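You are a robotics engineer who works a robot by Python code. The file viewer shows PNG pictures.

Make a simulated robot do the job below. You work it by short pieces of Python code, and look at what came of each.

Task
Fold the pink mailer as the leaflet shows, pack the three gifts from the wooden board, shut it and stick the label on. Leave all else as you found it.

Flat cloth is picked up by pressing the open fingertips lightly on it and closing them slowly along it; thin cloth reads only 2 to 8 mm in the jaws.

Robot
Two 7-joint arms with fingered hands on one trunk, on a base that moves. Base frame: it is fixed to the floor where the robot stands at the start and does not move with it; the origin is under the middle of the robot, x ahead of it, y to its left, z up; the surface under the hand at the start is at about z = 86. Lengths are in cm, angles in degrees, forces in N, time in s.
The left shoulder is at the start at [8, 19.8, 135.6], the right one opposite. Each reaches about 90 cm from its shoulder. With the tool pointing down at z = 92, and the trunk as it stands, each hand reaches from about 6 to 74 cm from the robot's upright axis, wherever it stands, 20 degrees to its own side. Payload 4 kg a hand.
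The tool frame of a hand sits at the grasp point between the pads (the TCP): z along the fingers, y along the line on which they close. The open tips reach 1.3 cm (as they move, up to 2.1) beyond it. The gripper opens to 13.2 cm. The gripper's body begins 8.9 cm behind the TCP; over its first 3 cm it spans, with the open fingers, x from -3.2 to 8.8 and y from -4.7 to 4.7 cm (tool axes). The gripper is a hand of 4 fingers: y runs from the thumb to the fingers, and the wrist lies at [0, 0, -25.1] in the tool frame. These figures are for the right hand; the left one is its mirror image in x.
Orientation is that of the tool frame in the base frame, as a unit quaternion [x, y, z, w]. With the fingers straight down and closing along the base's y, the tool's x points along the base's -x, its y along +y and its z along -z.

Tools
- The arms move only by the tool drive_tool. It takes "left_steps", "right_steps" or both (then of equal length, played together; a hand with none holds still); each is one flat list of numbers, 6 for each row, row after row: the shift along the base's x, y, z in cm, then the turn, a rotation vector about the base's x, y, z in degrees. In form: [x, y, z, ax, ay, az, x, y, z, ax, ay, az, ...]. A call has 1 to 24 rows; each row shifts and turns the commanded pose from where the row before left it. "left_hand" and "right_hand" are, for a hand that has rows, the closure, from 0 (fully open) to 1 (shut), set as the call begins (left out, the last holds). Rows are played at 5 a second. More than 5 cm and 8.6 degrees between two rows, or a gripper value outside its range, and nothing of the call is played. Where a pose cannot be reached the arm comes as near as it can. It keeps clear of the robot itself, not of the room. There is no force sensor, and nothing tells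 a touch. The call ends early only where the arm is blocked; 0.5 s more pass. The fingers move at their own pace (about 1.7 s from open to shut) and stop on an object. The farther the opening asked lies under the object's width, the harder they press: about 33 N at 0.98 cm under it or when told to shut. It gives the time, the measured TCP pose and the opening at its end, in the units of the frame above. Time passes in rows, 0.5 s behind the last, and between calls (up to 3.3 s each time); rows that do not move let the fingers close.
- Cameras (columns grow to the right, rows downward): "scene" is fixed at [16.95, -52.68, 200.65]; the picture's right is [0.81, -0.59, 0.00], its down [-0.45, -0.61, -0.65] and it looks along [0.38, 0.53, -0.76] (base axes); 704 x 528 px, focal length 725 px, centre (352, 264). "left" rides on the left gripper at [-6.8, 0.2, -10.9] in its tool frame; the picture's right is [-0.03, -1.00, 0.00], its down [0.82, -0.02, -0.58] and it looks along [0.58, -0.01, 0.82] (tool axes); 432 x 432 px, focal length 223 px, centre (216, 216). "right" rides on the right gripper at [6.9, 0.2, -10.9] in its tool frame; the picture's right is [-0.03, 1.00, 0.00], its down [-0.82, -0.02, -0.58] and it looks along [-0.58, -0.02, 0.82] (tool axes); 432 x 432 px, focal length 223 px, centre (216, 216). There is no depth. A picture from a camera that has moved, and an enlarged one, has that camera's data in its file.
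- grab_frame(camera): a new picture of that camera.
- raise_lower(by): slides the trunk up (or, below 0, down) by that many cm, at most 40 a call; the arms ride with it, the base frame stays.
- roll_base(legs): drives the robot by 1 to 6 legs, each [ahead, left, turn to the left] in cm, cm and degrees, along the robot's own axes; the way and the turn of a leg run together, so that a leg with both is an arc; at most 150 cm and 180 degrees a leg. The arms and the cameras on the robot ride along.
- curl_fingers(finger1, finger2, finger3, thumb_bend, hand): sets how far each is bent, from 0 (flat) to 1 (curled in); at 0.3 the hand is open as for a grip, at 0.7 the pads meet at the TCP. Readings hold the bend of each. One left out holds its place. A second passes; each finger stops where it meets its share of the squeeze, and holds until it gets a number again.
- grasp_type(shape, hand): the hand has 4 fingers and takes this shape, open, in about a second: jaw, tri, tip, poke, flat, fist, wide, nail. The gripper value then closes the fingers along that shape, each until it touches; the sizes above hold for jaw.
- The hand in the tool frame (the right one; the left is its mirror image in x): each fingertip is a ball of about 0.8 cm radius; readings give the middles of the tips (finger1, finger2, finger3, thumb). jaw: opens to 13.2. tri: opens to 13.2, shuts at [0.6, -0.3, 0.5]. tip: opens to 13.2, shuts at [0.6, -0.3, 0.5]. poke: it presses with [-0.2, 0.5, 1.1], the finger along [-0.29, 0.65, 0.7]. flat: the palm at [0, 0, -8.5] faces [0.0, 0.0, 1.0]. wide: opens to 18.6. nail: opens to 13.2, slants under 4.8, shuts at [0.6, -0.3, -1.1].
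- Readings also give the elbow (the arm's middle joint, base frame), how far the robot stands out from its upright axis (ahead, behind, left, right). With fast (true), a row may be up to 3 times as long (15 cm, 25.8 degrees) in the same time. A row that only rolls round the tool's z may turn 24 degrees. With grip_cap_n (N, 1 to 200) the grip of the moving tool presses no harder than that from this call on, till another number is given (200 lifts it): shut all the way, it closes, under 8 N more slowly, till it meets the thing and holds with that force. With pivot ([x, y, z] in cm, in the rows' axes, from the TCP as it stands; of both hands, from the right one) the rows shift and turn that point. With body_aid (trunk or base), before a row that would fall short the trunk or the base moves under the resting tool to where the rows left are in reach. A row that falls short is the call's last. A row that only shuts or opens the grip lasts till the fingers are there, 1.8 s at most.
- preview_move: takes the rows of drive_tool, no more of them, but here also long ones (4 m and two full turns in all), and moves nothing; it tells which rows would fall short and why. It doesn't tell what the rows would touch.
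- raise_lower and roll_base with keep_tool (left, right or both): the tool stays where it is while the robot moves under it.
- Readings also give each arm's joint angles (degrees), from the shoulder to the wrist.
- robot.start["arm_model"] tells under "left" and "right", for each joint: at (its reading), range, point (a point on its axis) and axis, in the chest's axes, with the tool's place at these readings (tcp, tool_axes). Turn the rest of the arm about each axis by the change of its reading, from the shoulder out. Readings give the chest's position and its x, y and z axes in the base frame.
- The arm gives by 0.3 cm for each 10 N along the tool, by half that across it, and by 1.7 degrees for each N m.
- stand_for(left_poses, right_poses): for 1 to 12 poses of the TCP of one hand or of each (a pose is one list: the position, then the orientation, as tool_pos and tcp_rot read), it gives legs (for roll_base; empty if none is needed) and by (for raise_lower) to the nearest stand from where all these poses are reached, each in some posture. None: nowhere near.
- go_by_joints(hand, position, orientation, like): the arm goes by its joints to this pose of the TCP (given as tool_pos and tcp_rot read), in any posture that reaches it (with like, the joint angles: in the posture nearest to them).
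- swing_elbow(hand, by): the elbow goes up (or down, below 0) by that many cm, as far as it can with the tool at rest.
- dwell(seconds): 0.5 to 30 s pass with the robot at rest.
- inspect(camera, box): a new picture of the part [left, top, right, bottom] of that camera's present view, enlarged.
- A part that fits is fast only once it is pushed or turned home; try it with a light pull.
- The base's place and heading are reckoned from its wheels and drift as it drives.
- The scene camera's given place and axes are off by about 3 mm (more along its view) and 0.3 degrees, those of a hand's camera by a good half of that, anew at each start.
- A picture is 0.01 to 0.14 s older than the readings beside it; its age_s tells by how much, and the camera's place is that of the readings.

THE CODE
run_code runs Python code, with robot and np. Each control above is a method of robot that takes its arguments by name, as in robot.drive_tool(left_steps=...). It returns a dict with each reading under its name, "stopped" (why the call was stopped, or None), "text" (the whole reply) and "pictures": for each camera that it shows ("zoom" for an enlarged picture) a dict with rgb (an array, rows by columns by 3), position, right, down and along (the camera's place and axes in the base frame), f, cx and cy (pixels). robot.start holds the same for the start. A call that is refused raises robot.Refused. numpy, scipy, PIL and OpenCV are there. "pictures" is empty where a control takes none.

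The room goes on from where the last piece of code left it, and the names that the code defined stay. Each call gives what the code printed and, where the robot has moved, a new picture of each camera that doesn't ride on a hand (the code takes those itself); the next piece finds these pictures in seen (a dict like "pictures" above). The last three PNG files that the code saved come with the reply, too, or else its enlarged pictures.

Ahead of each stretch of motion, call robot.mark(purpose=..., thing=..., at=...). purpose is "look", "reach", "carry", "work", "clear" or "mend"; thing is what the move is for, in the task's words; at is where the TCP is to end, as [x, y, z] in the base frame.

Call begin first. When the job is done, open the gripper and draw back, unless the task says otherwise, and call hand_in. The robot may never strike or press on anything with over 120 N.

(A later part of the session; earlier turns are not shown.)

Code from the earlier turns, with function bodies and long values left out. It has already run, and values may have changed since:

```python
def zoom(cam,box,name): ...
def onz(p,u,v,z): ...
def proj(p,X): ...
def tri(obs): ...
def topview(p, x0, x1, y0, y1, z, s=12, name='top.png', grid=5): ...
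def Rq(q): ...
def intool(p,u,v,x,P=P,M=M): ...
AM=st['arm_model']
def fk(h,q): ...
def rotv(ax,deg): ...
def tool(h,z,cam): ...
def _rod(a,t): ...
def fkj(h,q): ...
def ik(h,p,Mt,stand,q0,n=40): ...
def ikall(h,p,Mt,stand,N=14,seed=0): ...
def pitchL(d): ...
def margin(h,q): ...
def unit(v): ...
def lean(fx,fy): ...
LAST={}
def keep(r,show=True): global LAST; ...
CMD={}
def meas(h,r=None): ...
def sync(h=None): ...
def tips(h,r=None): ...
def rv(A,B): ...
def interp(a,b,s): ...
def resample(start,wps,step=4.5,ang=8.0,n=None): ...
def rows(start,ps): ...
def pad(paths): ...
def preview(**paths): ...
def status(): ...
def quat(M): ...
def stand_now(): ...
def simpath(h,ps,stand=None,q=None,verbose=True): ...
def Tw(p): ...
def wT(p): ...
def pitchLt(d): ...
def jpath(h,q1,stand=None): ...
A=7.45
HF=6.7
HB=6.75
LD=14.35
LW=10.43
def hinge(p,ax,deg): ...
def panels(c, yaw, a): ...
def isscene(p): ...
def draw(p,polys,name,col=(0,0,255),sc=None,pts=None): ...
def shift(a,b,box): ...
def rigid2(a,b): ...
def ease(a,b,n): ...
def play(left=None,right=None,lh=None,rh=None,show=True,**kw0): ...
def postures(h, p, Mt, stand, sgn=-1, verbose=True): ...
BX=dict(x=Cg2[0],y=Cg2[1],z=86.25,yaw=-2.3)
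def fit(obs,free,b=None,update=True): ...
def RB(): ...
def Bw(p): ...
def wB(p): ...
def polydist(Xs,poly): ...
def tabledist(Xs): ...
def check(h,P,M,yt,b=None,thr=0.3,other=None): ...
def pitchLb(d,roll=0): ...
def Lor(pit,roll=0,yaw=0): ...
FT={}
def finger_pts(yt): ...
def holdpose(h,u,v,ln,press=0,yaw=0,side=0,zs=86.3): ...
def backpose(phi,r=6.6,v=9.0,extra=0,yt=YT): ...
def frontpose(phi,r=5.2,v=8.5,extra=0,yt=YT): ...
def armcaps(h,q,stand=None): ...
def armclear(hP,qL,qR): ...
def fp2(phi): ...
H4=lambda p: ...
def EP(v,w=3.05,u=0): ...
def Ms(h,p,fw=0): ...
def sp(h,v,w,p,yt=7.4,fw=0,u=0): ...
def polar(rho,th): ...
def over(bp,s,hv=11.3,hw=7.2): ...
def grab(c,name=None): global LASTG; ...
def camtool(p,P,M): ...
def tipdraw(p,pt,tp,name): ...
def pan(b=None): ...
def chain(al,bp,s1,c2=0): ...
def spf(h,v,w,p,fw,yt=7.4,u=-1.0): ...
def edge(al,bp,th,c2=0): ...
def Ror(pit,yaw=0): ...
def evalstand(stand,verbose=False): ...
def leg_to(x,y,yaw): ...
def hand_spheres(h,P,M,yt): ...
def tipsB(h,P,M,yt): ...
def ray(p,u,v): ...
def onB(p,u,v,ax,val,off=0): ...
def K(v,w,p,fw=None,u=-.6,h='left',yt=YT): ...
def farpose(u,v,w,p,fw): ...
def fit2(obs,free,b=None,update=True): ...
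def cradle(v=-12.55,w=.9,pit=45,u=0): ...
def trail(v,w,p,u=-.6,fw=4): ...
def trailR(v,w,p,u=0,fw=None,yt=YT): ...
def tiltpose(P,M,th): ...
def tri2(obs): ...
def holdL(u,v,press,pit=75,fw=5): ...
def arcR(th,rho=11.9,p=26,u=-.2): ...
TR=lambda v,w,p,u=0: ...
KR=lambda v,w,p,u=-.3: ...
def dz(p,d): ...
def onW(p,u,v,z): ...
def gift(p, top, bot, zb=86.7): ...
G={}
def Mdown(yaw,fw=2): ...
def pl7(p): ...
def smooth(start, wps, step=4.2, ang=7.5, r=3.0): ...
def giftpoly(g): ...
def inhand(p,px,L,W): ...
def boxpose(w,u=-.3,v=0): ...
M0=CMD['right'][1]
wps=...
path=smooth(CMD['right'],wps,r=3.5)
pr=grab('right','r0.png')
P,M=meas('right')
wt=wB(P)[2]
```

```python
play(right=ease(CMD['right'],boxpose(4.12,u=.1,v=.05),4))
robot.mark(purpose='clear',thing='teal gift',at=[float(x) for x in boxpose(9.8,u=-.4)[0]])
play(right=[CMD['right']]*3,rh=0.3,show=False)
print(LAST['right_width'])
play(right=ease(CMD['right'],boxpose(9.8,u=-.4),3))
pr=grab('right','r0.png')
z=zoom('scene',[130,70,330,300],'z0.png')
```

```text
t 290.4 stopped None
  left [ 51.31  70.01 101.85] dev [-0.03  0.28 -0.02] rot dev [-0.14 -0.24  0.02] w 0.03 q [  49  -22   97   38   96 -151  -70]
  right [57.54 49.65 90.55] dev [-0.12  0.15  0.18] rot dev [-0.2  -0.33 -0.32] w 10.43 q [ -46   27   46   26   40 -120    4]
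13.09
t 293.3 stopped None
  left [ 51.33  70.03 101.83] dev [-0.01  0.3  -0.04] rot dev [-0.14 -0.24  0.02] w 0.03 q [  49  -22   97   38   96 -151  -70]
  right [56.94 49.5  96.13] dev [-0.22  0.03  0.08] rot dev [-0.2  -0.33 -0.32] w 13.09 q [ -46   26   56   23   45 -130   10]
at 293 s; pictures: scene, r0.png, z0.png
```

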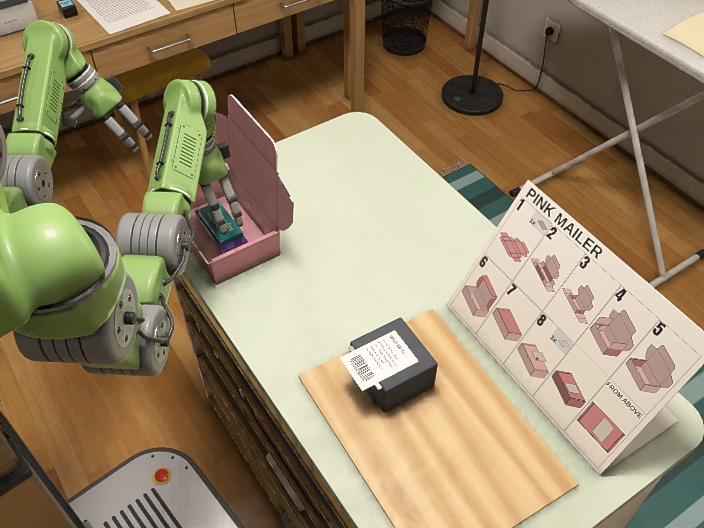

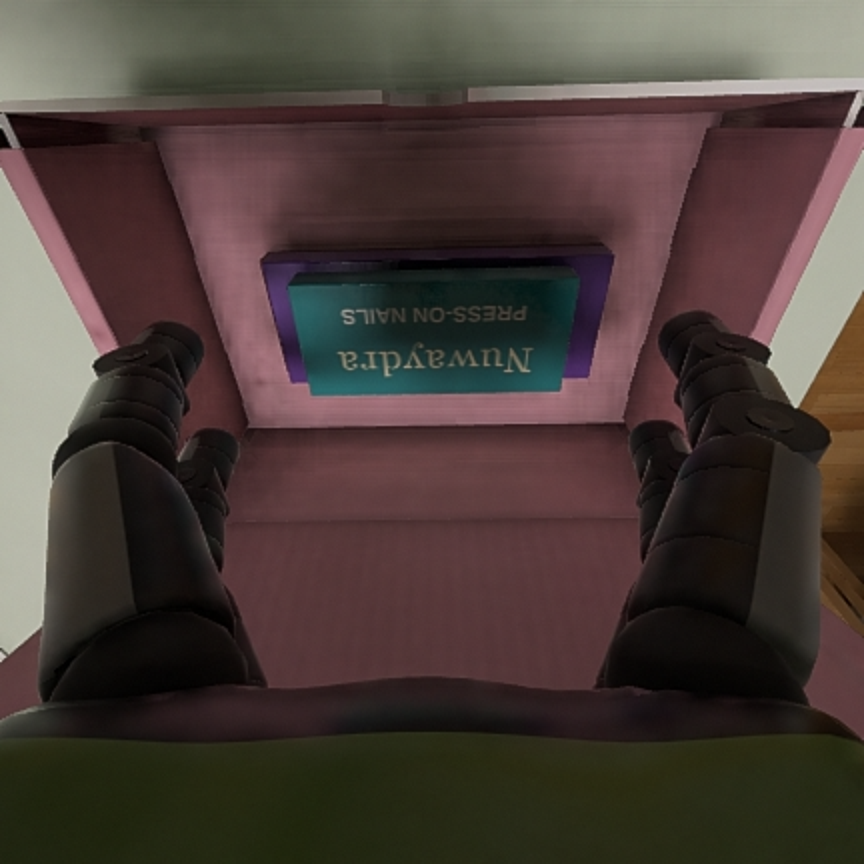

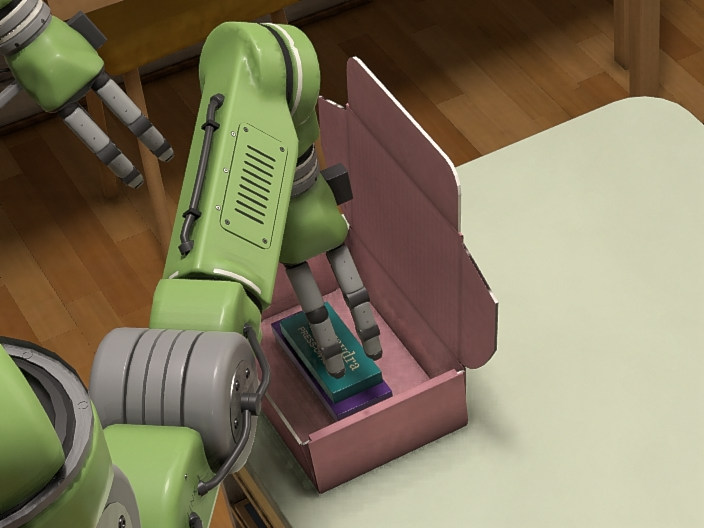

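```python
z=zoom('scene',[450,255,570,365],'z0.png')
z=zoom('scene',[510,320,650,460],'z1.png')
print(LAST['text'])
```

```text
clock: 293.3
left_tool_pos: [51.33, 70.03, 101.83]
left_tcp_rot: [0.964, -0.021, 0.191, 0.184]
left_width: 0.03
left_shape: jaw
left_bend: [0.71, 0.71, 0.72, 0.73]
left_fingertips: [[-1.78, 0.59, 0.4], [1.74, 0.47, 0.43], [1.77, -0.48, 0.42], [-1.87, -0.25, 0.3]]
left_joint angles: [48.9, -21.9, 96.6, 38.3, 96.1, -150.9, -69.6]
left_elbow: [24.45, 55.53, 115.19]
right_tool_pos: [56.94, 49.5, 96.13]
right_tcp_rot: [0.026, 1.0, -0.002, 0.016]
right_width: 13.09
right_shape: wide
right_bend: [0.3, 0.3, 0.31, 0.3]
right_fingertips: [[1.84, 7.3, 0.58], [-1.75, 7.28, 0.58], [-1.78, -7.3, 0.44], [1.74, -7.33, 0.62]]
right_joint angles: [-46.0, 25.6, 55.6, 23.1, 45.3, -129.7, 9.7]
right_elbow: [36.71, 26.0, 117.35]
right joints allow a turn about the tool's z of: [170.0, -200.0]
trunk travel left (down, up): [-72.9, 11.1]
robot x, y, heading: [11.82, 26.42, 4.5]
stands out: [51.8, 27.5, 56.5, 29.1]
chest position: [11.86, 26.36, 131.42]
chest axes: [[0.9969, 0.0784, -0.0019], [-0.0784, 0.9969, -0.0019], [0.0018, 0.002, 1.0]]
at 293 s; pictures: z0.png, z1.png
```

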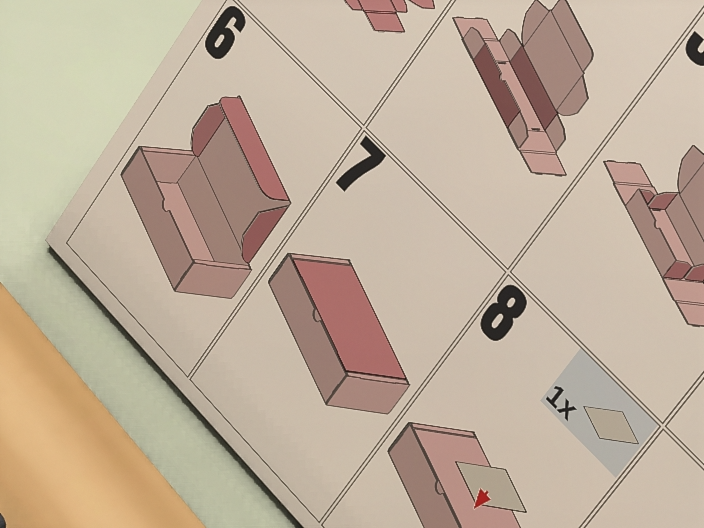

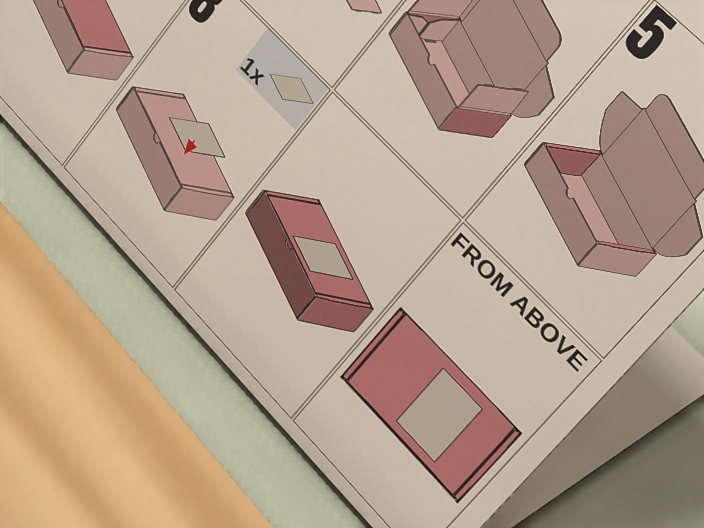

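```python
print(A,HB,LD,LW,HF,FT)
U_,V_,W_=np.eye(3)
sd=lambda x:np.sin(np.radians(x));cd=lambda x:np.cos(np.radians(x))
SG={'left':1,'right':-1}
def phi_now(): return 180-BX['b']-BX['lid']
def lidf(phi,b=None):
    b=BX['b'] if b is None else b
    return np.array([A+HB*cd(b),0,HB*sd(b)]),np.array([-cd(phi),0,sd(phi)]),np.array([-sd(phi),0,-cd(phi)])
def bstate(phi=None,t=None,d=None,**k):
    b=dict(BX);b.update(k)
    if phi is not None:b['lid']=180-b['b']-phi
    if t is not None:b['t']=t
    if d is not None:b['dL']=b['dR']=d
    return b
def toW(h,p,z,cam): return Bw(p),RB()@tool(h,z,cam)
def tuckpose(h,phi,t,beta=30,d=3.4,v=7.3,cs=1,back=0,lag=0,dn=0):
    s=SG[h];H,ea,en=lidf(phi);C=H+LD*ea
    ed=cd(t)*ea+sd(t)*en;e2=cd(t+lag)*ea+sd(t+lag)*en
    z=-s*V_*cd(beta)-e2*sd(beta)
    p=C+d*ed+s*v*V_-z*(0.4+back)-dn*W_
    return toW(h,p,z,cs*e2)
def dustpose(h,phi,de,beta=28,d=3.4,a=8.3,cs=1,back=0,lag=0):
    s=SG[h];H,ea,en=lidf(phi);C=H+s*LW*V_
    ed=cd(de)*s*V_+sd(de)*en;e2=cd(de+lag)*s*V_+sd(de+lag)*en
    z=-ea*cd(beta)-e2*sd(beta)
    p=C+a*ea+d*ed-z*(0.4+back)
    return toW(h,p,z,cs*e2)
ph=phi_now();print(ph)
for beta in (20,30,40):
  for t in (0,90,100,110,120):
    for lag in (0,12):
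        if t==0 and lag: continue
        print('tuck',beta,t,lag,check('right',*tuckpose('right',ph,t,beta,lag=lag),0.92,b=bstate(t=t),thr=.3))
```

```text
7.45 6.75 14.35 10.43 6.7 {7.4: [array([ 6.05, -4.92]), array([ 7.02, -1.91])], 5.55: [array([ 6.23, -5.1 ]), array([ 6.32, -1.92])], 3.45: [array([ 5.55, -4.69]), array([ 4.79, -1.57])], 0.7: [array([ 4.08, -4.15]), array([ 2.62, -1.27])]}
95.87965821580832
tuck 20 0 0 fc+_tip/t 0.0, fc-_tip/t 0.0, fo+_tip/t 0.0, fo-_tip/t 0.0
tuck 20 90 0 fc+_tip/t 0.0, fc-_tip/t 0.0, fo+_tip/t 0.0, fo-_tip/t 0.0
tuck 20 90 12 fc+_shaft/t 0.2, fc+_tip/t -0.3, fo-_shaft/t 0.3, fo-_tip/t -0.3
tuck 20 100 0 fc+_tip/t 0.0, fc-_tip/t 0.0, fo+_tip/t 0.0, fo-_tip/t 0.0
tuck 20 100 12 fo-_shaft/lid 0.3, fc+_shaft/t 0.2, fc+_tip/t -0.3, fo-_shaft/t 0.3, fo-_tip/t -0.3
tuck 20 110 0 fo-_shaft/lid 0.2, fc+_tip/t 0.0, fc-_tip/t 0.0, fo+_tip/t 0.0, fo-_tip/t 0.0
tuck 20 110 12 fo-_shaft/lid -0.2, fc+_shaft/t 0.2, fc+_tip/t -0.3, fo-_shaft/t 0.3, fo-_tip/t -0.3, fo-_shaft/dR -0.2
tuck 20 120 0 fo-_shaft/lid -0.4, fo-_tip/lid 0.1, fc+_tip/t 0.0, fc-_tip/t 0.0, fo+_tip/t 0.0, fo-_tip/t 0.0, fo-_shaft/dR -0.3
tuck 20 120 12 fo-_shaft/lid -0.8, fo-_tip/lid 0.2, fc+_shaft/t 0.2, fc+_tip/t -0.3, fo-_shaft/t 0.3, fo-_tip/t -0.3, fo-_shaft/dR -1.0
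tuck 30 0 0 fc+_tip/t 0.0, fc-_tip/t 0.0, fo+_tip/t 0.0, fo-_tip/t 0.0
tuck 30 90 0 fc+_tip/t 0.0, fc-_tip/t 0.0, fo+_tip/t 0.0, fo-_tip/t 0.0
tuck 30 90 12 fc+_shaft/t 0.2, fc+_tip/t -0.3, fo-_tip/t -0.3
tuck 30 100 0 fc+_tip/t 0.0, fc-_tip/t 0.0, fo+_tip/t 0.0, fo-_tip/t 0.0
tuck 30 100 12 fc+_shaft/t 0.2, fc+_tip/t -0.3, fo-_tip/t -0.3
tuck 30 110 0 fc+_tip/t 0.0, fc-_tip/t 0.0, fo+_tip/t 0.0, fo-_tip/t 0.0
tuck 30 110 12 fo-_shaft/lid 0.1, fc+_shaft/t 0.2, fc+_tip/t -0.3, fo-_tip/t -0.3, fo-_shaft/dR 0.3
tuck 30 120 0 fo-_shaft/lid -0.1, fo-_tip/lid 0.2, fc+_tip/t 0.0, fc-_tip/t 0.0, fo+_tip/t 0.0, fo-_tip/t 0.0, fo-_shaft/dR 0.1
tuck 30 120 12 fo-_shaft/lid -0.5, fo-_tip/lid 0.3, fc+_shaft/t 0.2, fc+_tip/t -0.3, fo-_tip/t -0.3, fo-_shaft/dR -0.4
tuck 40 0 0 fc+_tip/t 0.0, fc-_tip/t 0.0, fo+_tip/t 0.0, fo-_tip/t 0.0
tuck 40 90 0 fc+_tip/t 0.0, fc-_tip/t 0.0, fo+_tip/t 0.0, fo-_tip/t 0.0
tuck 40 90 12 fc+_shaft/t 0.3, fc+_tip/t -0.3, fc-_tip/t 0.3, fo-_tip/t -0.3
tuck 40 100 0 fc+_tip/t 0.0, fc-_tip/t 0.0, fo+_tip/t 0.0, fo-_tip/t 0.0
tuck 40 100 12 fc+_shaft/t 0.3, fc+_tip/t -0.3, fc-_tip/t 0.3, fo-_tip/t -0.3
tuck 40 110 0 fc+_tip/t 0.0, fc-_tip/t 0.0, fo+_tip/t 0.0, fo-_tip/t 0.0
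tuck 40 110 12 fc+_shaft/t 0.3, fc+_tip/t -0.3, fc-_tip/t 0.3, fo-_tip/t -0.3
tuck 40 120 0 fo-_shaft/lid 0.3, fc+_tip/t 0.0, fc-_tip/t 0.0, fo+_tip/t 0.0, fo-_tip/t 0.0
tuck 40 120 12 fo-_shaft/lid -0.1, fc+_shaft/t 0.3, fc+_tip/t -0.3, fc-_tip/t 0.3, fo-_tip/t -0.3, fo-_shaft/dR 0.0
at 293 s; pictures: none, as the robot has not moved
```

```python
def flt(s,skip): return ', '.join(x for x in s.split(', ') if x and not any(k in x for k in skip))
for cs in (1,-1):
 for beta in (20,28,35):
  for a in (8,9.3):
    for ph_,de in ((96,0),(96,60),(90,100),(50,100)):
        o=flt(check('right',*dustpose('right',ph_,de,beta,a=a,cs=cs,lag=12 if de else 0),0.92,b=bstate(phi=ph_,t=50,d=de),thr=.6),['tip/dR','shaft/dR'])
        if o: print('dust cs',cs,'beta',beta,'a',a,ph_,de,o)
```

```text
dust cs 1 beta 20 a 8 96 60 fo+_shaft/t 0.2, body/t 0.1
dust cs 1 beta 20 a 8 90 100 fo+_shaft/lid 0.3, fo+_tip/lid 0.5, fo+_shaft/t -1.0, body/t -1.3
dust cs 1 beta 20 a 8 50 100 fo+_shaft/lid 0.3, fo+_tip/lid 0.5, fo+_shaft/t -1.0, body/t -1.3
dust cs 1 beta 20 a 9.3 96 60 fo+_shaft/t -0.1
dust cs 1 beta 20 a 9.3 90 100 fo+_shaft/lid 0.3, fo+_tip/lid 0.5, fo+_shaft/t -0.8, body/t -0.1
dust cs 1 beta 20 a 9.3 50 100 fo+_shaft/lid 0.3, fo+_tip/lid 0.5, fo+_shaft/t -0.8, body/t -0.1
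dust cs 1 beta 28 a 8 90 100 fo+_shaft/lid 0.6, fo+_shaft/t -0.1, body/t -1.0
dust cs 1 beta 28 a 8 50 100 fo+_shaft/lid 0.6, fo+_shaft/t -0.1, body/t -1.0
dust cs 1 beta 28 a 9.3 90 100 fo+_shaft/lid 0.6, fo+_shaft/t -0.9, body/t -0.3
dust cs 1 beta 28 a 9.3 50 100 fo+_shaft/lid 0.6, fo+_shaft/t -0.9, body/t -0.3
dust cs 1 beta 35 a 8 90 100 body/t 0.2
dust cs 1 beta 35 a 8 50 100 body/t 0.2
dust cs 1 beta 35 a 9.3 90 100 fo+_shaft/t 0.1, body/t 0.3
dust cs 1 beta 35 a 9.3 50 100 fo+_shaft/t 0.1, body/t 0.3
dust cs -1 beta 20 a 8 96 60 fc-_shaft/t 0.2, body/t 0.1
dust cs -1 beta 20 a 8 90 100 fc-_shaft/lid 0.3, fc-_tip/lid 0.5, fc-_shaft/t -1.0, body/t -1.3
dust cs -1 beta 20 a 8 50 100 fc-_shaft/lid 0.3, fc-_tip/lid 0.5, fc-_shaft/t -1.0, body/t -1.3
dust cs -1 beta 20 a 9.3 96 60 fc-_shaft/t -0.1
dust cs -1 beta 20 a 9.3 90 100 fc-_shaft/lid 0.3, fc-_tip/lid 0.5, fc-_shaft/t -0.8, body/t -0.1
dust cs -1 beta 20 a 9.3 50 100 fc-_shaft/lid 0.3, fc-_tip/lid 0.5, fc-_shaft/t -0.8, body/t -0.1
dust cs -1 beta 28 a 8 90 100 fc-_shaft/lid 0.6, fc-_shaft/t -0.1, body/t -1.0
dust cs -1 beta 28 a 8 50 100 fc-_shaft/lid 0.6, fc-_shaft/t -0.1, body/t -1.0
dust cs -1 beta 28 a 9.3 90 100 fc-_shaft/lid 0.6, fc-_shaft/t -0.9, body/t -0.3
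dust cs -1 beta 28 a 9.3 50 100 fc-_shaft/lid 0.6, fc-_shaft/t -0.9, body/t -0.3
dust cs -1 beta 35 a 8 90 100 body/t 0.2
dust cs -1 beta 35 a 8 50 100 body/t 0.2
dust cs -1 beta 35 a 9.3 90 100 fc-_shaft/t 0.1, body/t 0.3
dust cs -1 beta 35 a 9.3 50 100 fc-_shaft/t 0.1, body/t 0.3
at 293 s; pictures: none, as the robot has not moved
```

```python
for beta in (40,45):
  for a in (8.6,9.3):
    for ph_,de in ((96,0),(96,60),(90,100),(47,100)):
        o=flt(check('right',*dustpose('right',ph_,de,beta,a=a,d=3.6,cs=-1,lag=15 if de else 0),0.92,b=bstate(phi=ph_,t=50,d=de),thr=.9),['tip/dR','shaft/dR'])
        if o: print('dust beta',beta,'a',a,ph_,de,o)
def seq(h,cs):
    w=[tuckpose(h,96,0,35,cs=cs,back=5)]+[tuckpose(h,96,t,35,cs=cs) for t in (0,30,60,90,118,90,55)]+[tuckpose(h,96,55,35,cs=cs,back=6)]
    w+=[dustpose(h,96,0,42,a=9,cs=-cs,back=6)]+[dustpose(h,96,d,42,a=9,cs=-cs) for d in (0,30,60,90,112)]+[dustpose(h,p,110,42,a=9,cs=-cs) for p in (80,62,47)]+[dustpose(h,47,95,42,a=9,cs=-cs,back=8)]
    return resample(CMD[h],w,step=6,ang=15)
for cs in (1,-1):
  for st in [(11.8,26.4,4.5,138),(2,49,-2.7,138),(10,51,-2.7,138),(-4,52,-2.7,134),(2,38,0,138),(2,51,-2.7,128)]:
    print('cs',cs,st)
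    for h in ('left','right'):
        q=np.array(LAST[h+'_joint angles'])
        for s in (.33,.66,1):
            q,e,_=ik(h,*CMD[h],tuple(np.array(stand_now())*(1-s)+np.array(st)*s),q)
        Q=simpath(h,seq(h,cs),st,q)
```

```text
dust beta 40 a 8.6 90 100 body/t 0.8
dust beta 40 a 8.6 47 100 body/t 0.8, fo+_shaft/efR 0.9, fo+_shaft/oR 0.4, fo+_shaft/sR 0.4, fo+_shaft/iR 0.5
dust beta 40 a 9.3 90 100 fc-_shaft/t 0.8, body/t 0.9
dust beta 40 a 9.3 47 100 fc-_shaft/t 0.8, body/t 0.9
dust beta 45 a 8.6 47 100 fo+_shaft/f 0.5, fo+_shaft/efR 0.5, fo+_shaft/oR 0.1, fo+_shaft/sR 0.1, fo+_shaft/iR 0.3
dust beta 45 a 9.3 47 100 fo+_shaft/oR 0.6, fo+_shaft/sR 0.6, fo+_shaft/iR 0.8
cs 1 (11.8, 26.4, 4.5, 138)
left max err 1.98 at 5 qmin [   8  -50   -4    2   19 -164  -65] qmax [ 61  76  89 115 144 -23 119] end [ 61 -35   2 115 110 -76  18] elbow minz 108
right max err 13.11 at 36 qmin [ -71  -34  -20   19  -39 -125 -117] qmax [ -5  23  95 127 120 -28 172] end [-71  -3  -5 122 -39 -93 172] elbow minz 104
cs 1 (2, 49, -2.7, 138)
left max err 3.46 at 37 qmin [ -27  -34  -16   10  -61 -143  -84] qmax [ 22  52  84 124 126 -33 172] end [-26 -31  -1 122 -61 -33 172] elbow minz 104
right max err 4.99 at 36 qmin [ -40  -18  -17   12  -53 -137  -93] qmax [ 14  47  69 129 126 -49 172] end [-40 -17 -17 129 -53 -49 172] elbow minz 104
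cs 1 (10, 51, -2.7, 138)
left max err 5.76 at 37 qmin [ -38  -45  -14   11  -55 -152  -83] qmax [ 23  16  92 137 125 -41 172] end [-38 -34 -14 137 -55 -41 172] elbow minz 104
right max err 6.07 at 36 qmin [ -41  -41  -14    9  -53 -147  -89] qmax [ 21  18  81 138 127 -46 172] end [-41 -32 -14 138 -53 -46 172] elbow minz 104
cs 1 (-4, 52, -2.7, 134)
left max err 28.79 at 38 qmin [ -32  -10  -26    2  -31 -138 -113] qmax [ 17 101  80  47 145 -66 172] end [-32  85 -26   2 -31 -77 172] elbow minz 115
right max err 28.64 at 37 qmin [ -33   20  -26    2  -31 -137  -87] qmax [ 15 101  39  86 124 -66 172] end [-33  86 -26   2 -31 -77 172] elbow minz 104
cs 1 (2, 38, 0, 138)
left max err 33.64 at 38 qmin [ -21  -14  -26    2  -35 -149 -104] qmax [ 30  97  82  44 142 -63 172] end [-21  77 -26   2 -35 -73 172] elbow minz 118
right max err 7.73 at 36 qmin [ -54  -15  -22   15  -46 -128 -102] qmax [  4  42  75 123 122 -55 172] end [-54 -10  -7 121 -46 -69 172] elbow minz 104
cs 1 (2, 51, -2.7, 128)
left max err 1.15 at 37 qmin [ -38  -33  -12    5  -54 -156  -68] qmax [ 19  52  94 139 117 -52 172] end [-38 -23 -12 139 -54 -52 172] elbow minz 95
right max err 1.59 at 36 qmin [ -42  -30  -24    5  -52 -153  -75] qmax [ 16  55  80 142 118 -57 172] end [-42 -17 -19 142 -52 -57 172] elbow minz 94
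cs -1 (11.8, 26.4, 4.5, 138)
left max err 12.47 at 14 qmin [   9  -41  -26    2   22 -164 -172] qmax [ 61  77  83 118 164 -25 -58] end [  61  -32   -4  118  110  -76 -162] elbow minz 108
right max err 18.75 at 33 qmin [ -83  -64  -20    2 -164 -118 -172] qmax [ -3  12  95 127  94 104 100] end [ -83  -23   68   27  -48 -111   58] elbow minz 104
cs -1 (2, 49, -2.7, 138)
left max err 19.11 at 14 qmin [ -33  -28  -16   19  -79 -152 -172] qmax [ 22  61  74 130 112 -42  20] end [-33 -28  -5 117 -79 -42  18] elbow minz 104
right max err 18.40 at 15 qmin [ -47  -22  -15   21  -70 -147 -172] qmax [ 14  56  62 132 108 -59  24] end [-47 -22  -4 113 -70 -59  20] elbow minz 104
cs -1 (10, 51, -2.7, 138)
left max err 17.82 at 14 qmin [ -64  -48  -16   25  -67 -161 -172] qmax [ 23  21  75 142 126 -71  37] end [-64 -48  21 105 -67 -79  37] elbow minz 105
right max err 16.97 at 15 qmin [ -66  -46  -14   23  -66 -160 -172] qmax [ 21  20  77 140 124 -74  37] end [-66 -46  22 104 -66 -81  37] elbow minz 105
cs -1 (-4, 52, -2.7, 134)
left max err 17.83 at 14 qmin [ -37  -12  -26    2  -93 -134 -172] qmax [ 16 101  74 124 104 -80 118] end [ -35   49  -26    2  -93 -121  118] elbow minz 104
right max err 18.37 at 15 qmin [ -37   22  -26    2  -92 -134 -172] qmax [ 16 101  53 125 104 -79 117] end [ -37   49  -26    2  -92 -121  117] elbow minz 104
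cs -1 (2, 38, 0, 138)
left max err 19.40 at 14 qmin [  -9  -28  -26    2  -76 -150 -172] qmax [ 32  96  75 123 120   7   6] end [  6 -28 -11 121 -64   7 -26] elbow minz 105
right max err 16.14 at 15 qmin [ -62   -9  -17   31  -62 -138 -172] qmax [  4  50  55 134 100 -64  32] end [-62  -9  -3 101 -62 -80  25] elbow minz 104
cs -1 (2, 51, -2.7, 128)
left max err 14.44 at 14 qmin [ -38  -49  -15   16  -61 -160 -172] qmax [ 19  52  84 135 130 -50   6] end [-38 -49  34 112 -61 -50   0] elbow minz 98
right max err 13.93 at 15 qmin [ -43  -47  -14   15  -60 -161 -172] qmax [ 17  51  78 134 127 -56   8] end [-43 -47  35 110 -60 -56   2] elbow minz 97
at 293 s; pictures: none, as the robot has not moved
```

```python
print(AM['right']['range']);print(np.round(np.array(AM['right']['point']),1));print(np.round(np.array(AM['right']['axis']),2))
def keys(h,cs,bt=35,bd=40,pe=50):
    w=[('pre',tuckpose(h,96,0,bt,cs=cs,back=5))]+[('t%d'%t,tuckpose(h,96,t,bt,cs=cs)) for t in (0,30,60,90,118,55)]+[('out',tuckpose(h,96,55,bt,cs=cs,back=6))]
    w+=[('dpre',dustpose(h,96,0,bd,a=9,cs=-cs,back=6))]+[('d%d'%d,dustpose(h,96,d,bd,a=9,cs=-cs)) for d in (0,30,60,90,110)]+[('p%d'%p,dustpose(h,p,108,bd,a=9,cs=-cs)) for p in (80,65,pe)]+[('rel',dustpose(h,pe,95,bd,a=9,cs=-cs,back=8))]
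    return w
def run(h,ks,st,q=None,pr=True,start=None):
    if q is None:
        q=np.array(LAST[h+'_joint angles'])
        for s in (.33,.66,1): q,e,_=ik(h,*CMD[h],tuple(np.array(stand_now())*(1-s)+np.array(st)*s),q)
    cur=start or CMD[h];out=[]
    for n,p in ks:
        em=0
        for P,M in resample(cur,[p],5,12):
            q,e,pp=ik(h,P,M,st,q,20);em=max(em,e)
        cur=p;out.append((n,q,em,pp))
        if pr: print('  %-5s'%n,np.round(q).astype(int),'err %.1f'%em,'elbow',np.round(pp[3]).astype(int),'j6',np.round(pp[5]).astype(int))
    return out
for st in [(2,51,-2.7,128),(-4,52,-2.7,122)]:
    print(st);o=run('right',keys('right',1),st)
```

```text
[[-107.0, 107.0], [-66.0, 124.0], [-26.0, 95.0], [2.0, 147.0], [-164.0, 164.0], [-164.0, 164.0], [-172.0, 172.0]]
[[  7.7 -19.9  10. ]
 [  7.7 -19.9   0. ]
 [ 21.9 -13.8  -6.4]
 [ 36.6  -7.6 -12.7]
 [ 46.1  -3.5 -11.3]
 [ 62.9   3.7  -1.4]
 [ 62.9   3.7  -8.4]]
[[ 0.    0.   -1.  ]
 [ 0.39 -0.92 -0.  ]
 [ 0.39 -0.92 -0.  ]
 [ 0.39 -0.92 -0.  ]
 [ 0.81  0.35  0.48]
 [ 0.68  0.54 -0.5 ]
 [ 0.    0.   -1.  ]]
(2, 51, -2.7, 128)
  pre   [  11   54   41   12  116 -145   71] err 0.0 elbow [ 38  24 123] j6 [ 68  17 128]
  t0    [   7   47   42   18  112 -140   69] err 0.0 elbow [ 38  26 120] j6 [ 67  21 125]
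  t30   [   9   17   58   46  103 -125   45] err 0.0 elbow [ 31  27 111] j6 [ 58  21 124]
  t60   [  10   -1   55   69   95 -103   11] err 0.0 elbow [ 24  28 104] j6 [ 51  22 118]
  t90   [ 11  -7  42  80 100 -83 -33] err 0.0 elbow [ 19  29 100] j6 [ 48  22 109]
  t118  [ 11  -1  27  76 120 -78 -79] err 0.0 elbow [19 29 98] j6 [ 49  22 100]
  t55   [  10    2   54   67   96 -107   18] err 0.0 elbow [ 25  27 105] j6 [ 52  21 119]
  out   [  17   -1   60   68  105 -117   23] err 0.0 elbow [ 24  26 106] j6 [ 49  17 121]
  dpre  [  13   53   41   10  102 -148   63] err 0.0 elbow [ 38  23 123] j6 [ 67  15 126]
  d0    [   9   44   42   17   97 -142   61] err 0.0 elbow [ 37  25 118] j6 [ 67  19 121]
  d30   [   8   10   72   34   81 -127   81] err 0.0 elbow [ 29  27 113] j6 [ 57  22 122]
  d60   [  -1  -10   80   54   56 -115  106] err 0.0 elbow [ 23  30 109] j6 [ 50  29 123]
  d90   [ -15  -12   80   59   29 -114  139] err 0.0 elbow [ 22  34 108] j6 [ 48  39 123]
  d110  [ -23   -5   79   48   16 -118  164] err 0.0 elbow [ 24  36 110] j6 [ 50  46 123]
  p80   [-27 -25  75  72  -1 -99 160] err 0.0 elbow [ 16  34 105] j6 [ 42  46 118]
  p65   [-32 -33  61  88 -21 -80 164] err 0.0 elbow [ 11  32 101] j6 [ 36  46 111]
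  p50   [-35  -3 -12 128 -39 -68 172] err 0.3 elbow [ 8 30 94] j6 [ 32  46 103]
  rel   [-42 -24  -1 137 -42 -63 165] err 0.0 elbow [ 0 24 96] j6 [ 24  43 104]
(-4, 52, -2.7, 122)
  pre   [  11  102  -19   16  105 -134   55] err 1.9 elbow [ 36  24 123] j6 [ 65  17 128]
  t0    [   7  102  -20   11   98 -125   47] err 0.8 elbow [ 36  26 123] j6 [ 67  21 125]
  t30   [   8  110  -26    2   94 -111    8] err 4.2 elbow [ 35  26 130] j6 [ 65  20 124]
  t60   [  11  104  -26    2  105 -108  -28] err 8.7 elbow [ 35  24 126] j6 [ 64  17 117]
  t90   [  13   92  -26    2  128 -109  -71] err 9.8 elbow [ 35  23 119] j6 [ 61  16 105]
  t118  [  11   83  -26    2  149 -115 -105] err 9.2 elbow [ 35  24 114] j6 [59 19 95]
  t55   [  11  105  -26    2  102 -108  -21] err 9.6 elbow [ 35  24 127] j6 [ 64  18 119]
  out   [  16  108  -26    2  107 -119  -16] err 9.0 elbow [ 34  21 128] j6 [ 63  12 121]
  dpre  [  12   90   -8   19   95 -141   56] err 7.3 elbow [ 35  23 125] j6 [ 65  15 126]
  d0    [   9   85   -8   21   91 -135   53] err 1.2 elbow [ 36  25 124] j6 [ 66  19 121]
  d30   [   8   38   41   43   89 -136   91] err 0.0 elbow [ 30  27 109] j6 [ 57  22 122]
  d60   [   0   18   59   55   64 -126  114] err 0.0 elbow [ 25  31 106] j6 [ 50  29 123]
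  d90   [ -12   12   67   53   35 -122  141] err 0.0 elbow [ 23  35 106] j6 [ 48  39 123]
  d110  [ -20   17   69   40   19 -122  162] err 0.0 elbow [ 24  38 108] j6 [ 50  46 123]
  p80   [ -22   -7   73   62    5 -103  155] err 0.0 elbow [ 17  37 102] j6 [ 42  46 118]
  p65   [-26 -20  65  79 -13 -83 156] err 0.0 elbow [11 35 97] j6 [ 36  46 111]
  p50   [-29 -24  49  90 -35 -63 165] err 0.0 elbow [ 6 34 93] j6 [ 32  46 103]
  rel   [-30 -39  45 112 -30 -58 149] err 0.0 elbow [-2 29 93] j6 [ 24  43 104]
at 293 s; pictures: none, as the robot has not moved
```

```python
def flap_pt(phi,t,d,off=.92):
    H,ea,en=lidf(phi);ed=cd(t)*ea+sd(t)*en;em=-sd(t)*ea+cd(t)*en
    return H+LD*ea+d*ed-off*em
def spanpose(near,tilt,yt,v=0,cs=1):
    # near: near tip centre (u,.,w); tilt>0: wrist toward robot
    z=np.array([sd(tilt),0,-cd(tilt)]);j=np.array([cd(tilt),0,sd(tilt)])
    return toW('right',np.array([near[0],v,near[2]])+yt*j-.5*z,z,cs*V_)
def stoppose(tilt=25,v=1.5,w=5.6,gap=0,cs=-1,back=0):
    z=np.array([0,-cd(tilt),-sd(tilt)])
    return toW('left',np.array([lidf(50)[0][0]+.12+2.75+gap,v,w])-z*(.4+back),z,cs*U_)
for st in [(2,51,-2.7,128),(3,51,-2.7,124),(0,51,-2.7,124)]:
  print(st)
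  for cs in (1,-1):
    ks=keys('right',1)+[('up',(Bw([-14,-9,24]),interp(dustpose('right',50,95,40,cs=-1),spanpose(flap_pt(50,50,5),-5,5,cs=cs),.5)[1])),('s0',spanpose(flap_pt(50,50,5),-5,5,cs=cs)),('s1',spanpose(flap_pt(45,105,4),0,5,cs=cs)),('s2',spanpose(flap_pt(22,105,3.5),5,5,cs=cs))]
    o=run('right',ks,st,pr=False);print(' right cs',cs,[(n,round(e,1)) for n,q,e,_ in o if e>.1],[(n,np.round(q).astype(int).tolist()) for n,q,e,_ in o[-3:]])
    ks=keys('left',1)+[('side',(Bw([-2,20,14]),interp(dustpose('left',50,95,40,cs=-1),stoppose(cs=cs),.5)[1])),('pre',stoppose(cs=cs,back=8,gap=1)),('stop',stoppose(cs=cs))]
    o=run('left',ks,st,pr=False);print(' left cs',cs,[(n,round(e,1)) for n,q,e,_ in o if e>.1],[(n,np.round(q).astype(int).tolist()) for n,q,e,_ in o[-2:]])
for cs in (1,-1):
  for tl,v in ((25,1.5),(35,0),(45,-2)):
    print(cs,tl,check('left',*stoppose(tl,v,cs=cs),.8,b=bstate(phi=50,t=50,d=90),thr=1.0,other=('right',*spanpose(flap_pt(45,105,4),0,5,v=v+1.5,cs=-1),5)))
```

```text
(2, 51, -2.7, 128)
 right cs 1 [('p50', np.float64(0.3)), ('s0', np.float64(0.3))] [('s0', [-23, 29, 78, 5, 72, -159, 94]), ('s1', [-24, 21, 74, 19, 61, -149, 84]), ('s2', [-25, 5, 78, 29, 50, -137, 77])]
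 left cs 1 [] [('pre', [12, 66, -6, 18, 103, -118, 113]), ('stop', [6, 52, 4, 24, 101, -111, 115])]
 right cs -1 [('p50', np.float64(0.3)), ('up', np.float64(11.6)), ('s0', np.float64(23.5)), ('s1', np.float64(20.1)), ('s2', np.float64(19.2))] [('s0', [-6, -14, 95, 23, 57, -96, 172]), ('s1', [-7, -2, 95, 2, 55, -90, 172]), ('s2', [-7, -8, 95, 2, 54, -84, 172])]
 left cs -1 [] [('pre', [12, 67, -10, 22, 103, -119, -65]), ('stop', [6, 54, -4, 32, 101, -112, -63])]
(3, 51, -2.7, 124)
 right cs 1 [('s0', np.float64(2.9))] [('s0', [-24, 29, 85, 2, 77, -164, 99]), ('s1', [-24, 22, 81, 12, 66, -155, 90]), ('s2', [-26, 5, 85, 25, 55, -145, 82])]
 left cs 1 [('pre', np.float64(1.3))] [('pre', [13, 47, 25, 15, 108, -125, 126]), ('stop', [6, 39, 26, 23, 103, -116, 125])]
 right cs -1 [('up', np.float64(10.8)), ('s0', np.float64(30.9)), ('s1', np.float64(29.9)), ('s2', np.float64(21.9))] [('s0', [-42, 32, 1, 120, -10, -144, 172]), ('s1', [-36, 28, -4, 123, -2, -133, 172]), ('s2', [-6, -45, 95, 52, 52, -79, 172])]
 left cs -1 [('pre', np.float64(1.3))] [('pre', [13, 54, -1, 43, 113, -130, -43]), ('stop', [6, 46, 0, 48, 106, -120, -47])]
(0, 51, -2.7, 124)
 right cs 1 [('s0', np.float64(1.4))] [('s0', [-22, 40, 71, 2, 76, -164, 98]), ('s1', [-23, 31, 69, 15, 65, -154, 88]), ('s2', [-25, 14, 77, 24, 53, -142, 79])]
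 left cs 1 [('pre', np.float64(0.7))] [('pre', [12, 76, -14, 16, 103, -118, 114]), ('stop', [6, 78, -16, 9, 98, -105, 104])]
 right cs -1 [('up', np.float64(10.6)), ('s0', np.float64(30.2)), ('s1', np.float64(28.0)), ('s2', np.float64(25.7))] [('s0', [-38, 46, -25, 127, -6, -139, 172]), ('s1', [-26, 39, -26, 127, 14, -120, 172]), ('s2', [-7, 16, -26, 130, 49, -85, 172])]
 left cs -1 [('pre', np.float64(0.7))] [('pre', [12, 76, -14, 16, 103, -118, -66]), ('stop', [6, 78, -16, 9, 98, -105, -76])]
1 25 fo+_shaft/b -0.0, fo+_tip/b 0.3, fo-_shaft/b 0.2, fo-_tip/b 0.2, body/b 0.0, fo+_shaft/lid 0.3, fo-_shaft/lid 0.2, fo-_tip/lid 0.3, body/lid 0.7, fo+_shaft/ebL 0.1, body/ebL 0.2, fo+_shaft/oL 0.3, body/oL 0.1, fo+_shaft/sL 0.6, body/sL 0.4, fo+_shaft/iL 0.7, body/iL 0.7, fo+_shaft/dL 0.3, body/dL 0.7
1 35 fo+_shaft/b 0.0, fo+_tip/b 0.3, fo-_shaft/b 0.2, fo-_tip/b 0.2, body/b 1.0, fo+_shaft/lid 0.1, fo-_shaft/lid 0.2, fo-_tip/lid 0.3, body/lid 0.7, box/lid 0.5, body/dL 0.7, box/dL 0.5
1 45 fo+_shaft/b 0.0, fo+_tip/b 0.3, fo-_shaft/b 0.2, fo-_tip/b 0.2, fo+_shaft/lid 0.1, fo-_shaft/lid 0.2, fo-_tip/lid 0.4, fo-_shaft/other 0.9, body/other 0.3
-1 25 fc+_shaft/b 0.2, fc+_tip/b 0.2, fc-_shaft/b -0.0, fc-_tip/b 0.3, body/b 0.0, fc+_shaft/lid 0.2, fc+_tip/lid 0.3, fc-_shaft/lid 0.3, body/lid 0.7, cam/lid 0.7, fc-_shaft/ebL 0.1, body/ebL 0.2, fc-_shaft/oL 0.3, body/oL 0.1, fc-_shaft/sL 0.6, body/sL 0.4, fc-_shaft/iL 0.7, body/iL 0.7, fc-_shaft/dL 0.3, body/dL 0.7, cam/dL 0.5
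-1 35 fc+_shaft/b 0.2, fc+_tip/b 0.2, fc-_shaft/b 0.0, fc-_tip/b 0.3, body/b 1.0, fc+_shaft/lid 0.2, fc+_tip/lid 0.3, fc-_shaft/lid 0.1, body/lid 0.7, cam/lid -1.9, body/dL 0.7, cam/dL -1.9
-1 45 fc+_shaft/b 0.2, fc+_tip/b 0.2, fc-_shaft/b 0.0, fc-_tip/b 0.3, fc+_shaft/lid 0.2, fc+_tip/lid 0.4, fc-_shaft/lid 0.1, cam/lid -0.8, fc+_shaft/other 0.9, body/other 0.3
at 293 s; pictures: none, as the robot has not moved
```

```python
ps=grab('scene')
print('stool legs',[np.round(onW(ps,u,v,0)) for u,v in [(152,186),(222,150),(357,112)]])
robot.mark(purpose='reach',thing='front tuck flap of the lid',at=[float(x) for x in tuckpose('right',96,0,35)[0]])
keep(robot.grasp_type(shape='jaw',hand='right'),False)
leg=leg_to(1.5,51.8,-2.7);print(leg)
r=keep(robot.roll_base(legs=[leg],keep_tool='both'))
sync();print(stand_now())
```

```text
stool legs [array([ 78., 167.,   0.]), array([111., 169.,   0.]), array([173., 157.,   0.])]
[-9.926605289185769, 25.55578015755517, -7.2]
t 300.2 stopped: None
  left [51.57, 69.83, 101.9] [0.964, -0.021, 0.192, 0.183] w 0.03 q [16.8, -41.1, 94.1, 66.5, 71.2, -126.3, -52.4]
  right [57.06, 49.43, 96.07] [0.025, 1.0, -0.003, 0.014] w 13.2 q [-23.4, 13.6, 61.8, 34.4, 52.1, -138.6, -13.9]
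(1.28, 51.65, -2.8, 131.54)
at 300 s; pictures: scene
```

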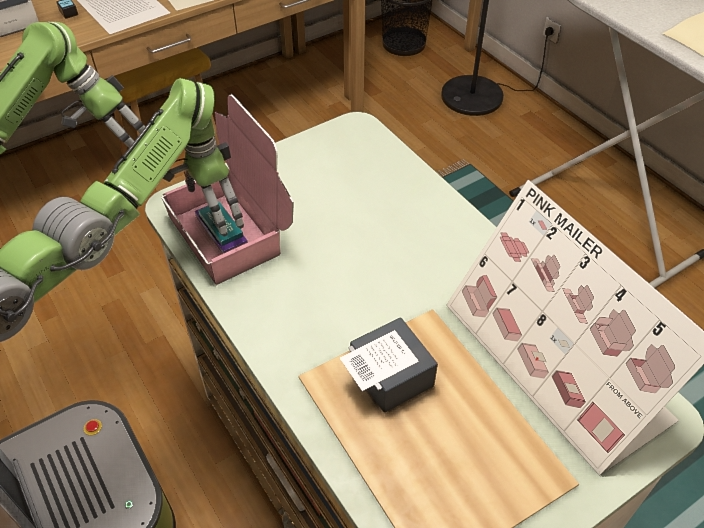

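```python
pr=grab('right');pl=grab('left')
draw(pr,pan(),'r1.png');draw(pl,pan(),'l1.png')
zs=zoom('scene',[130,70,330,300],'z0.png');draw(zs,pan(),'z1.png')
```

```text
at 300 s; pictures: l1.png, z0.png, z1.png
```

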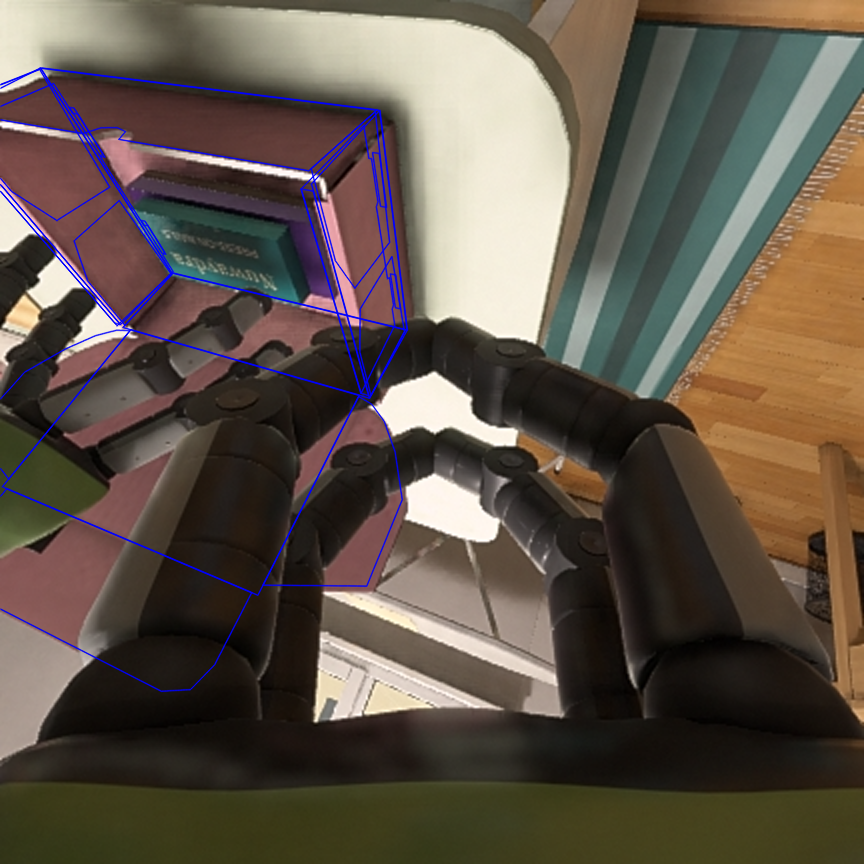

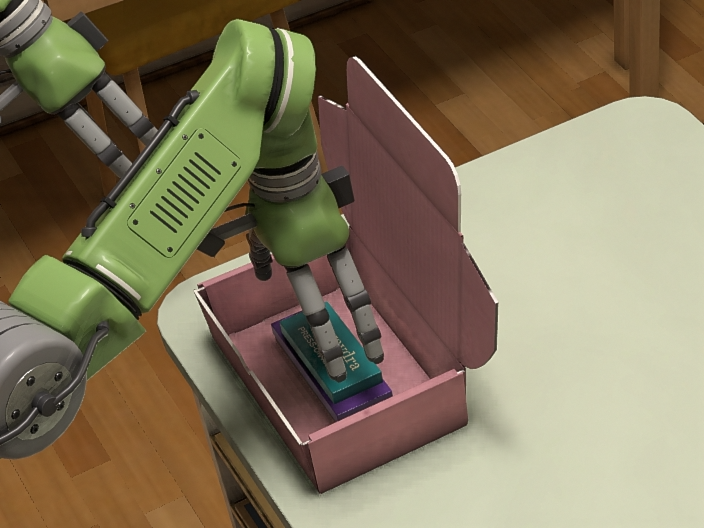

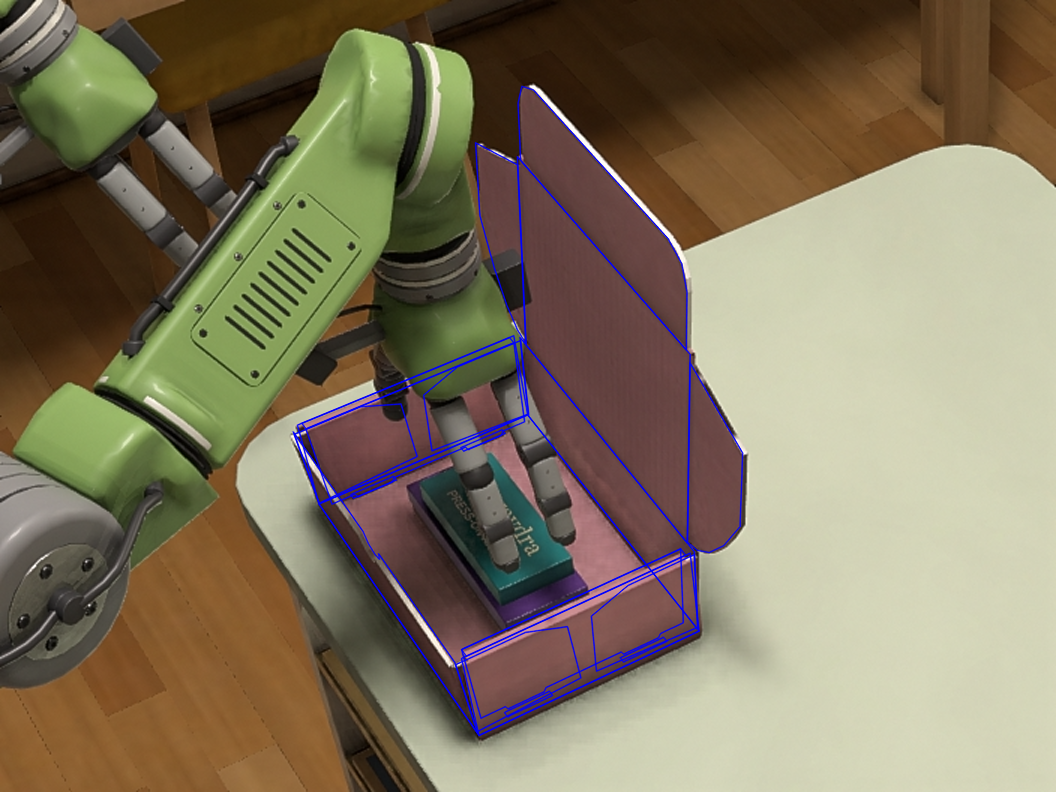

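View /r1.png

```text
The path /r1.png does not exist. Please provide a valid path.
```

```python
import os;print(os.getcwd())
draw(pr,pan(),'r1.png')
```

```text
/workdir/runs/start0
at 300 s; pictures: r1.png
```

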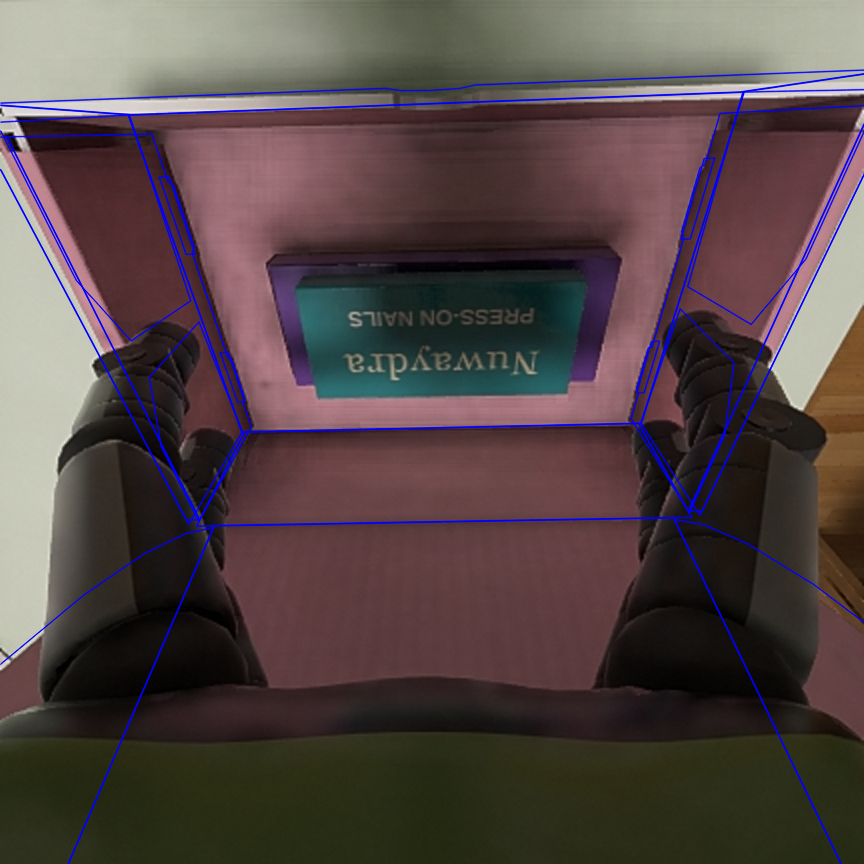

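```python
BX['y']+=0.25;BX['x']+=0.1
def app(h):
    pre=tuckpose(h,96,0,35,back=6);s=SG[h]
    if h=='right':
        w=[(Bw([-2.0,-4,17]),interp(CMD[h],pre,.3)[1]),(Bw([2.5,-13.5,27.5]),interp(CMD[h],pre,.85)[1]),pre]
    else:
        w=[(Bw([2.0,15.5,27]),interp(CMD[h],pre,.8)[1]),pre]
    return smooth(CMD[h],w,r=4)
PA={h:app(h) for h in SG}
for h in SG:
    print(h,len(PA[h]))
    for i,(P,M) in enumerate(PA[h]):
        c=check(h,P,M,7.4 if (h=='right' and i<5) else 3.5,thr=1.2)
        if c: print(i,np.round(wB(P),1),c)
full={h:[PA[h][len(PA[h])//3],PA[h][2*len(PA[h])//3]]+[p for n,p in keys(h,1,pe=52)] for h in SG}
preview(**full)
```

```text
left 17
right 16
left hand would fall short: row 16 (row 16: the arm would meet the other arm; short by 0.4 cm and 6.0 degrees; another posture of the arm reaches the last pose; with body_aid the robot looks for a place from which the rows are in reach)
right hand would fall short: row 16, 17, 18, 19 (row 16: the arm would meet the other arm; short by 0.2 cm and 3.0 degrees; another posture of the arm reaches the last pose; with body_aid the robot looks for a place from which the rows are in reach)
left fingertips at the last pose, as now bent (base frame): [[50.2, 60.5, 101.5], [49.4, 60.2, 97.9], [49.5, 59.3, 98.0], [50.1, 59.6, 101.6]]
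right fingertips at the last pose, as now bent (base frame): [[48.5, 33.0, 101.0], [47.9, 33.2, 97.5], [49.5, 47.9, 98.3], [50.4, 47.6, 101.8]]
at 300 s; pictures: scene
```

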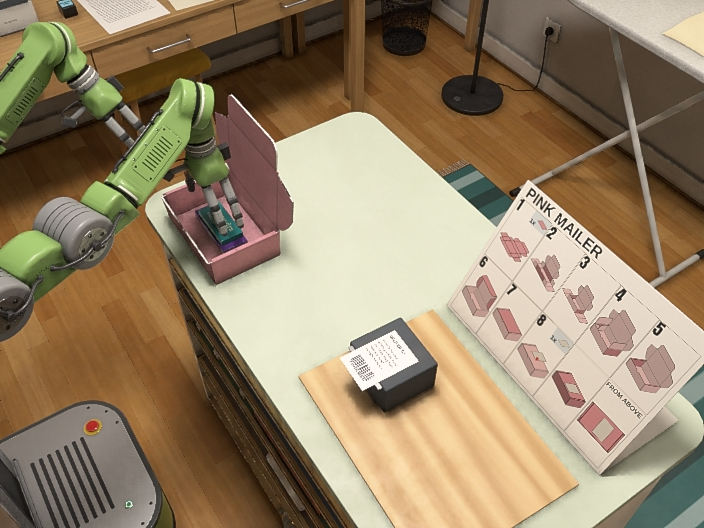

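```python
robot.mark(purpose='reach',thing='front tuck flap of the lid',at=[float(x) for x in tuckpose('right',96,0,35)[0]])
play(left=PA['left'],right=PA['right'],lh=0.6,rh=0.6,grip_cap_n=200)
pr=grab('right');pl=grab('left')
draw(pr,pan(),'r1.png');draw(pl,pan(),'l1.png')
zs=zoom('scene',[130,30,380,280],'z0.png');draw(zs,pan(),'z1.png');os.remove('z0.png');draw(pl,pan(),'l1.png');draw(pr,pan(),'r1.png')
```

```text
t 304.8 stopped None
  left [ 68.42  61.75 114.38] dev [ 0.16 -0.02  0.09] rot dev [-0.08 -0.09  0.14] w 5.3 q [  14   56   38    7  113 -143   63]
  right [ 66.99  36.7  114.38] dev [-0.11 -0.01  0.09] rot dev [-0.25  0.04 -0.31] w 5.3 q [  12   54   41    7  112 -141   63]
at 305 s; pictures: scene, z1.png, l1.png, r1.png
```

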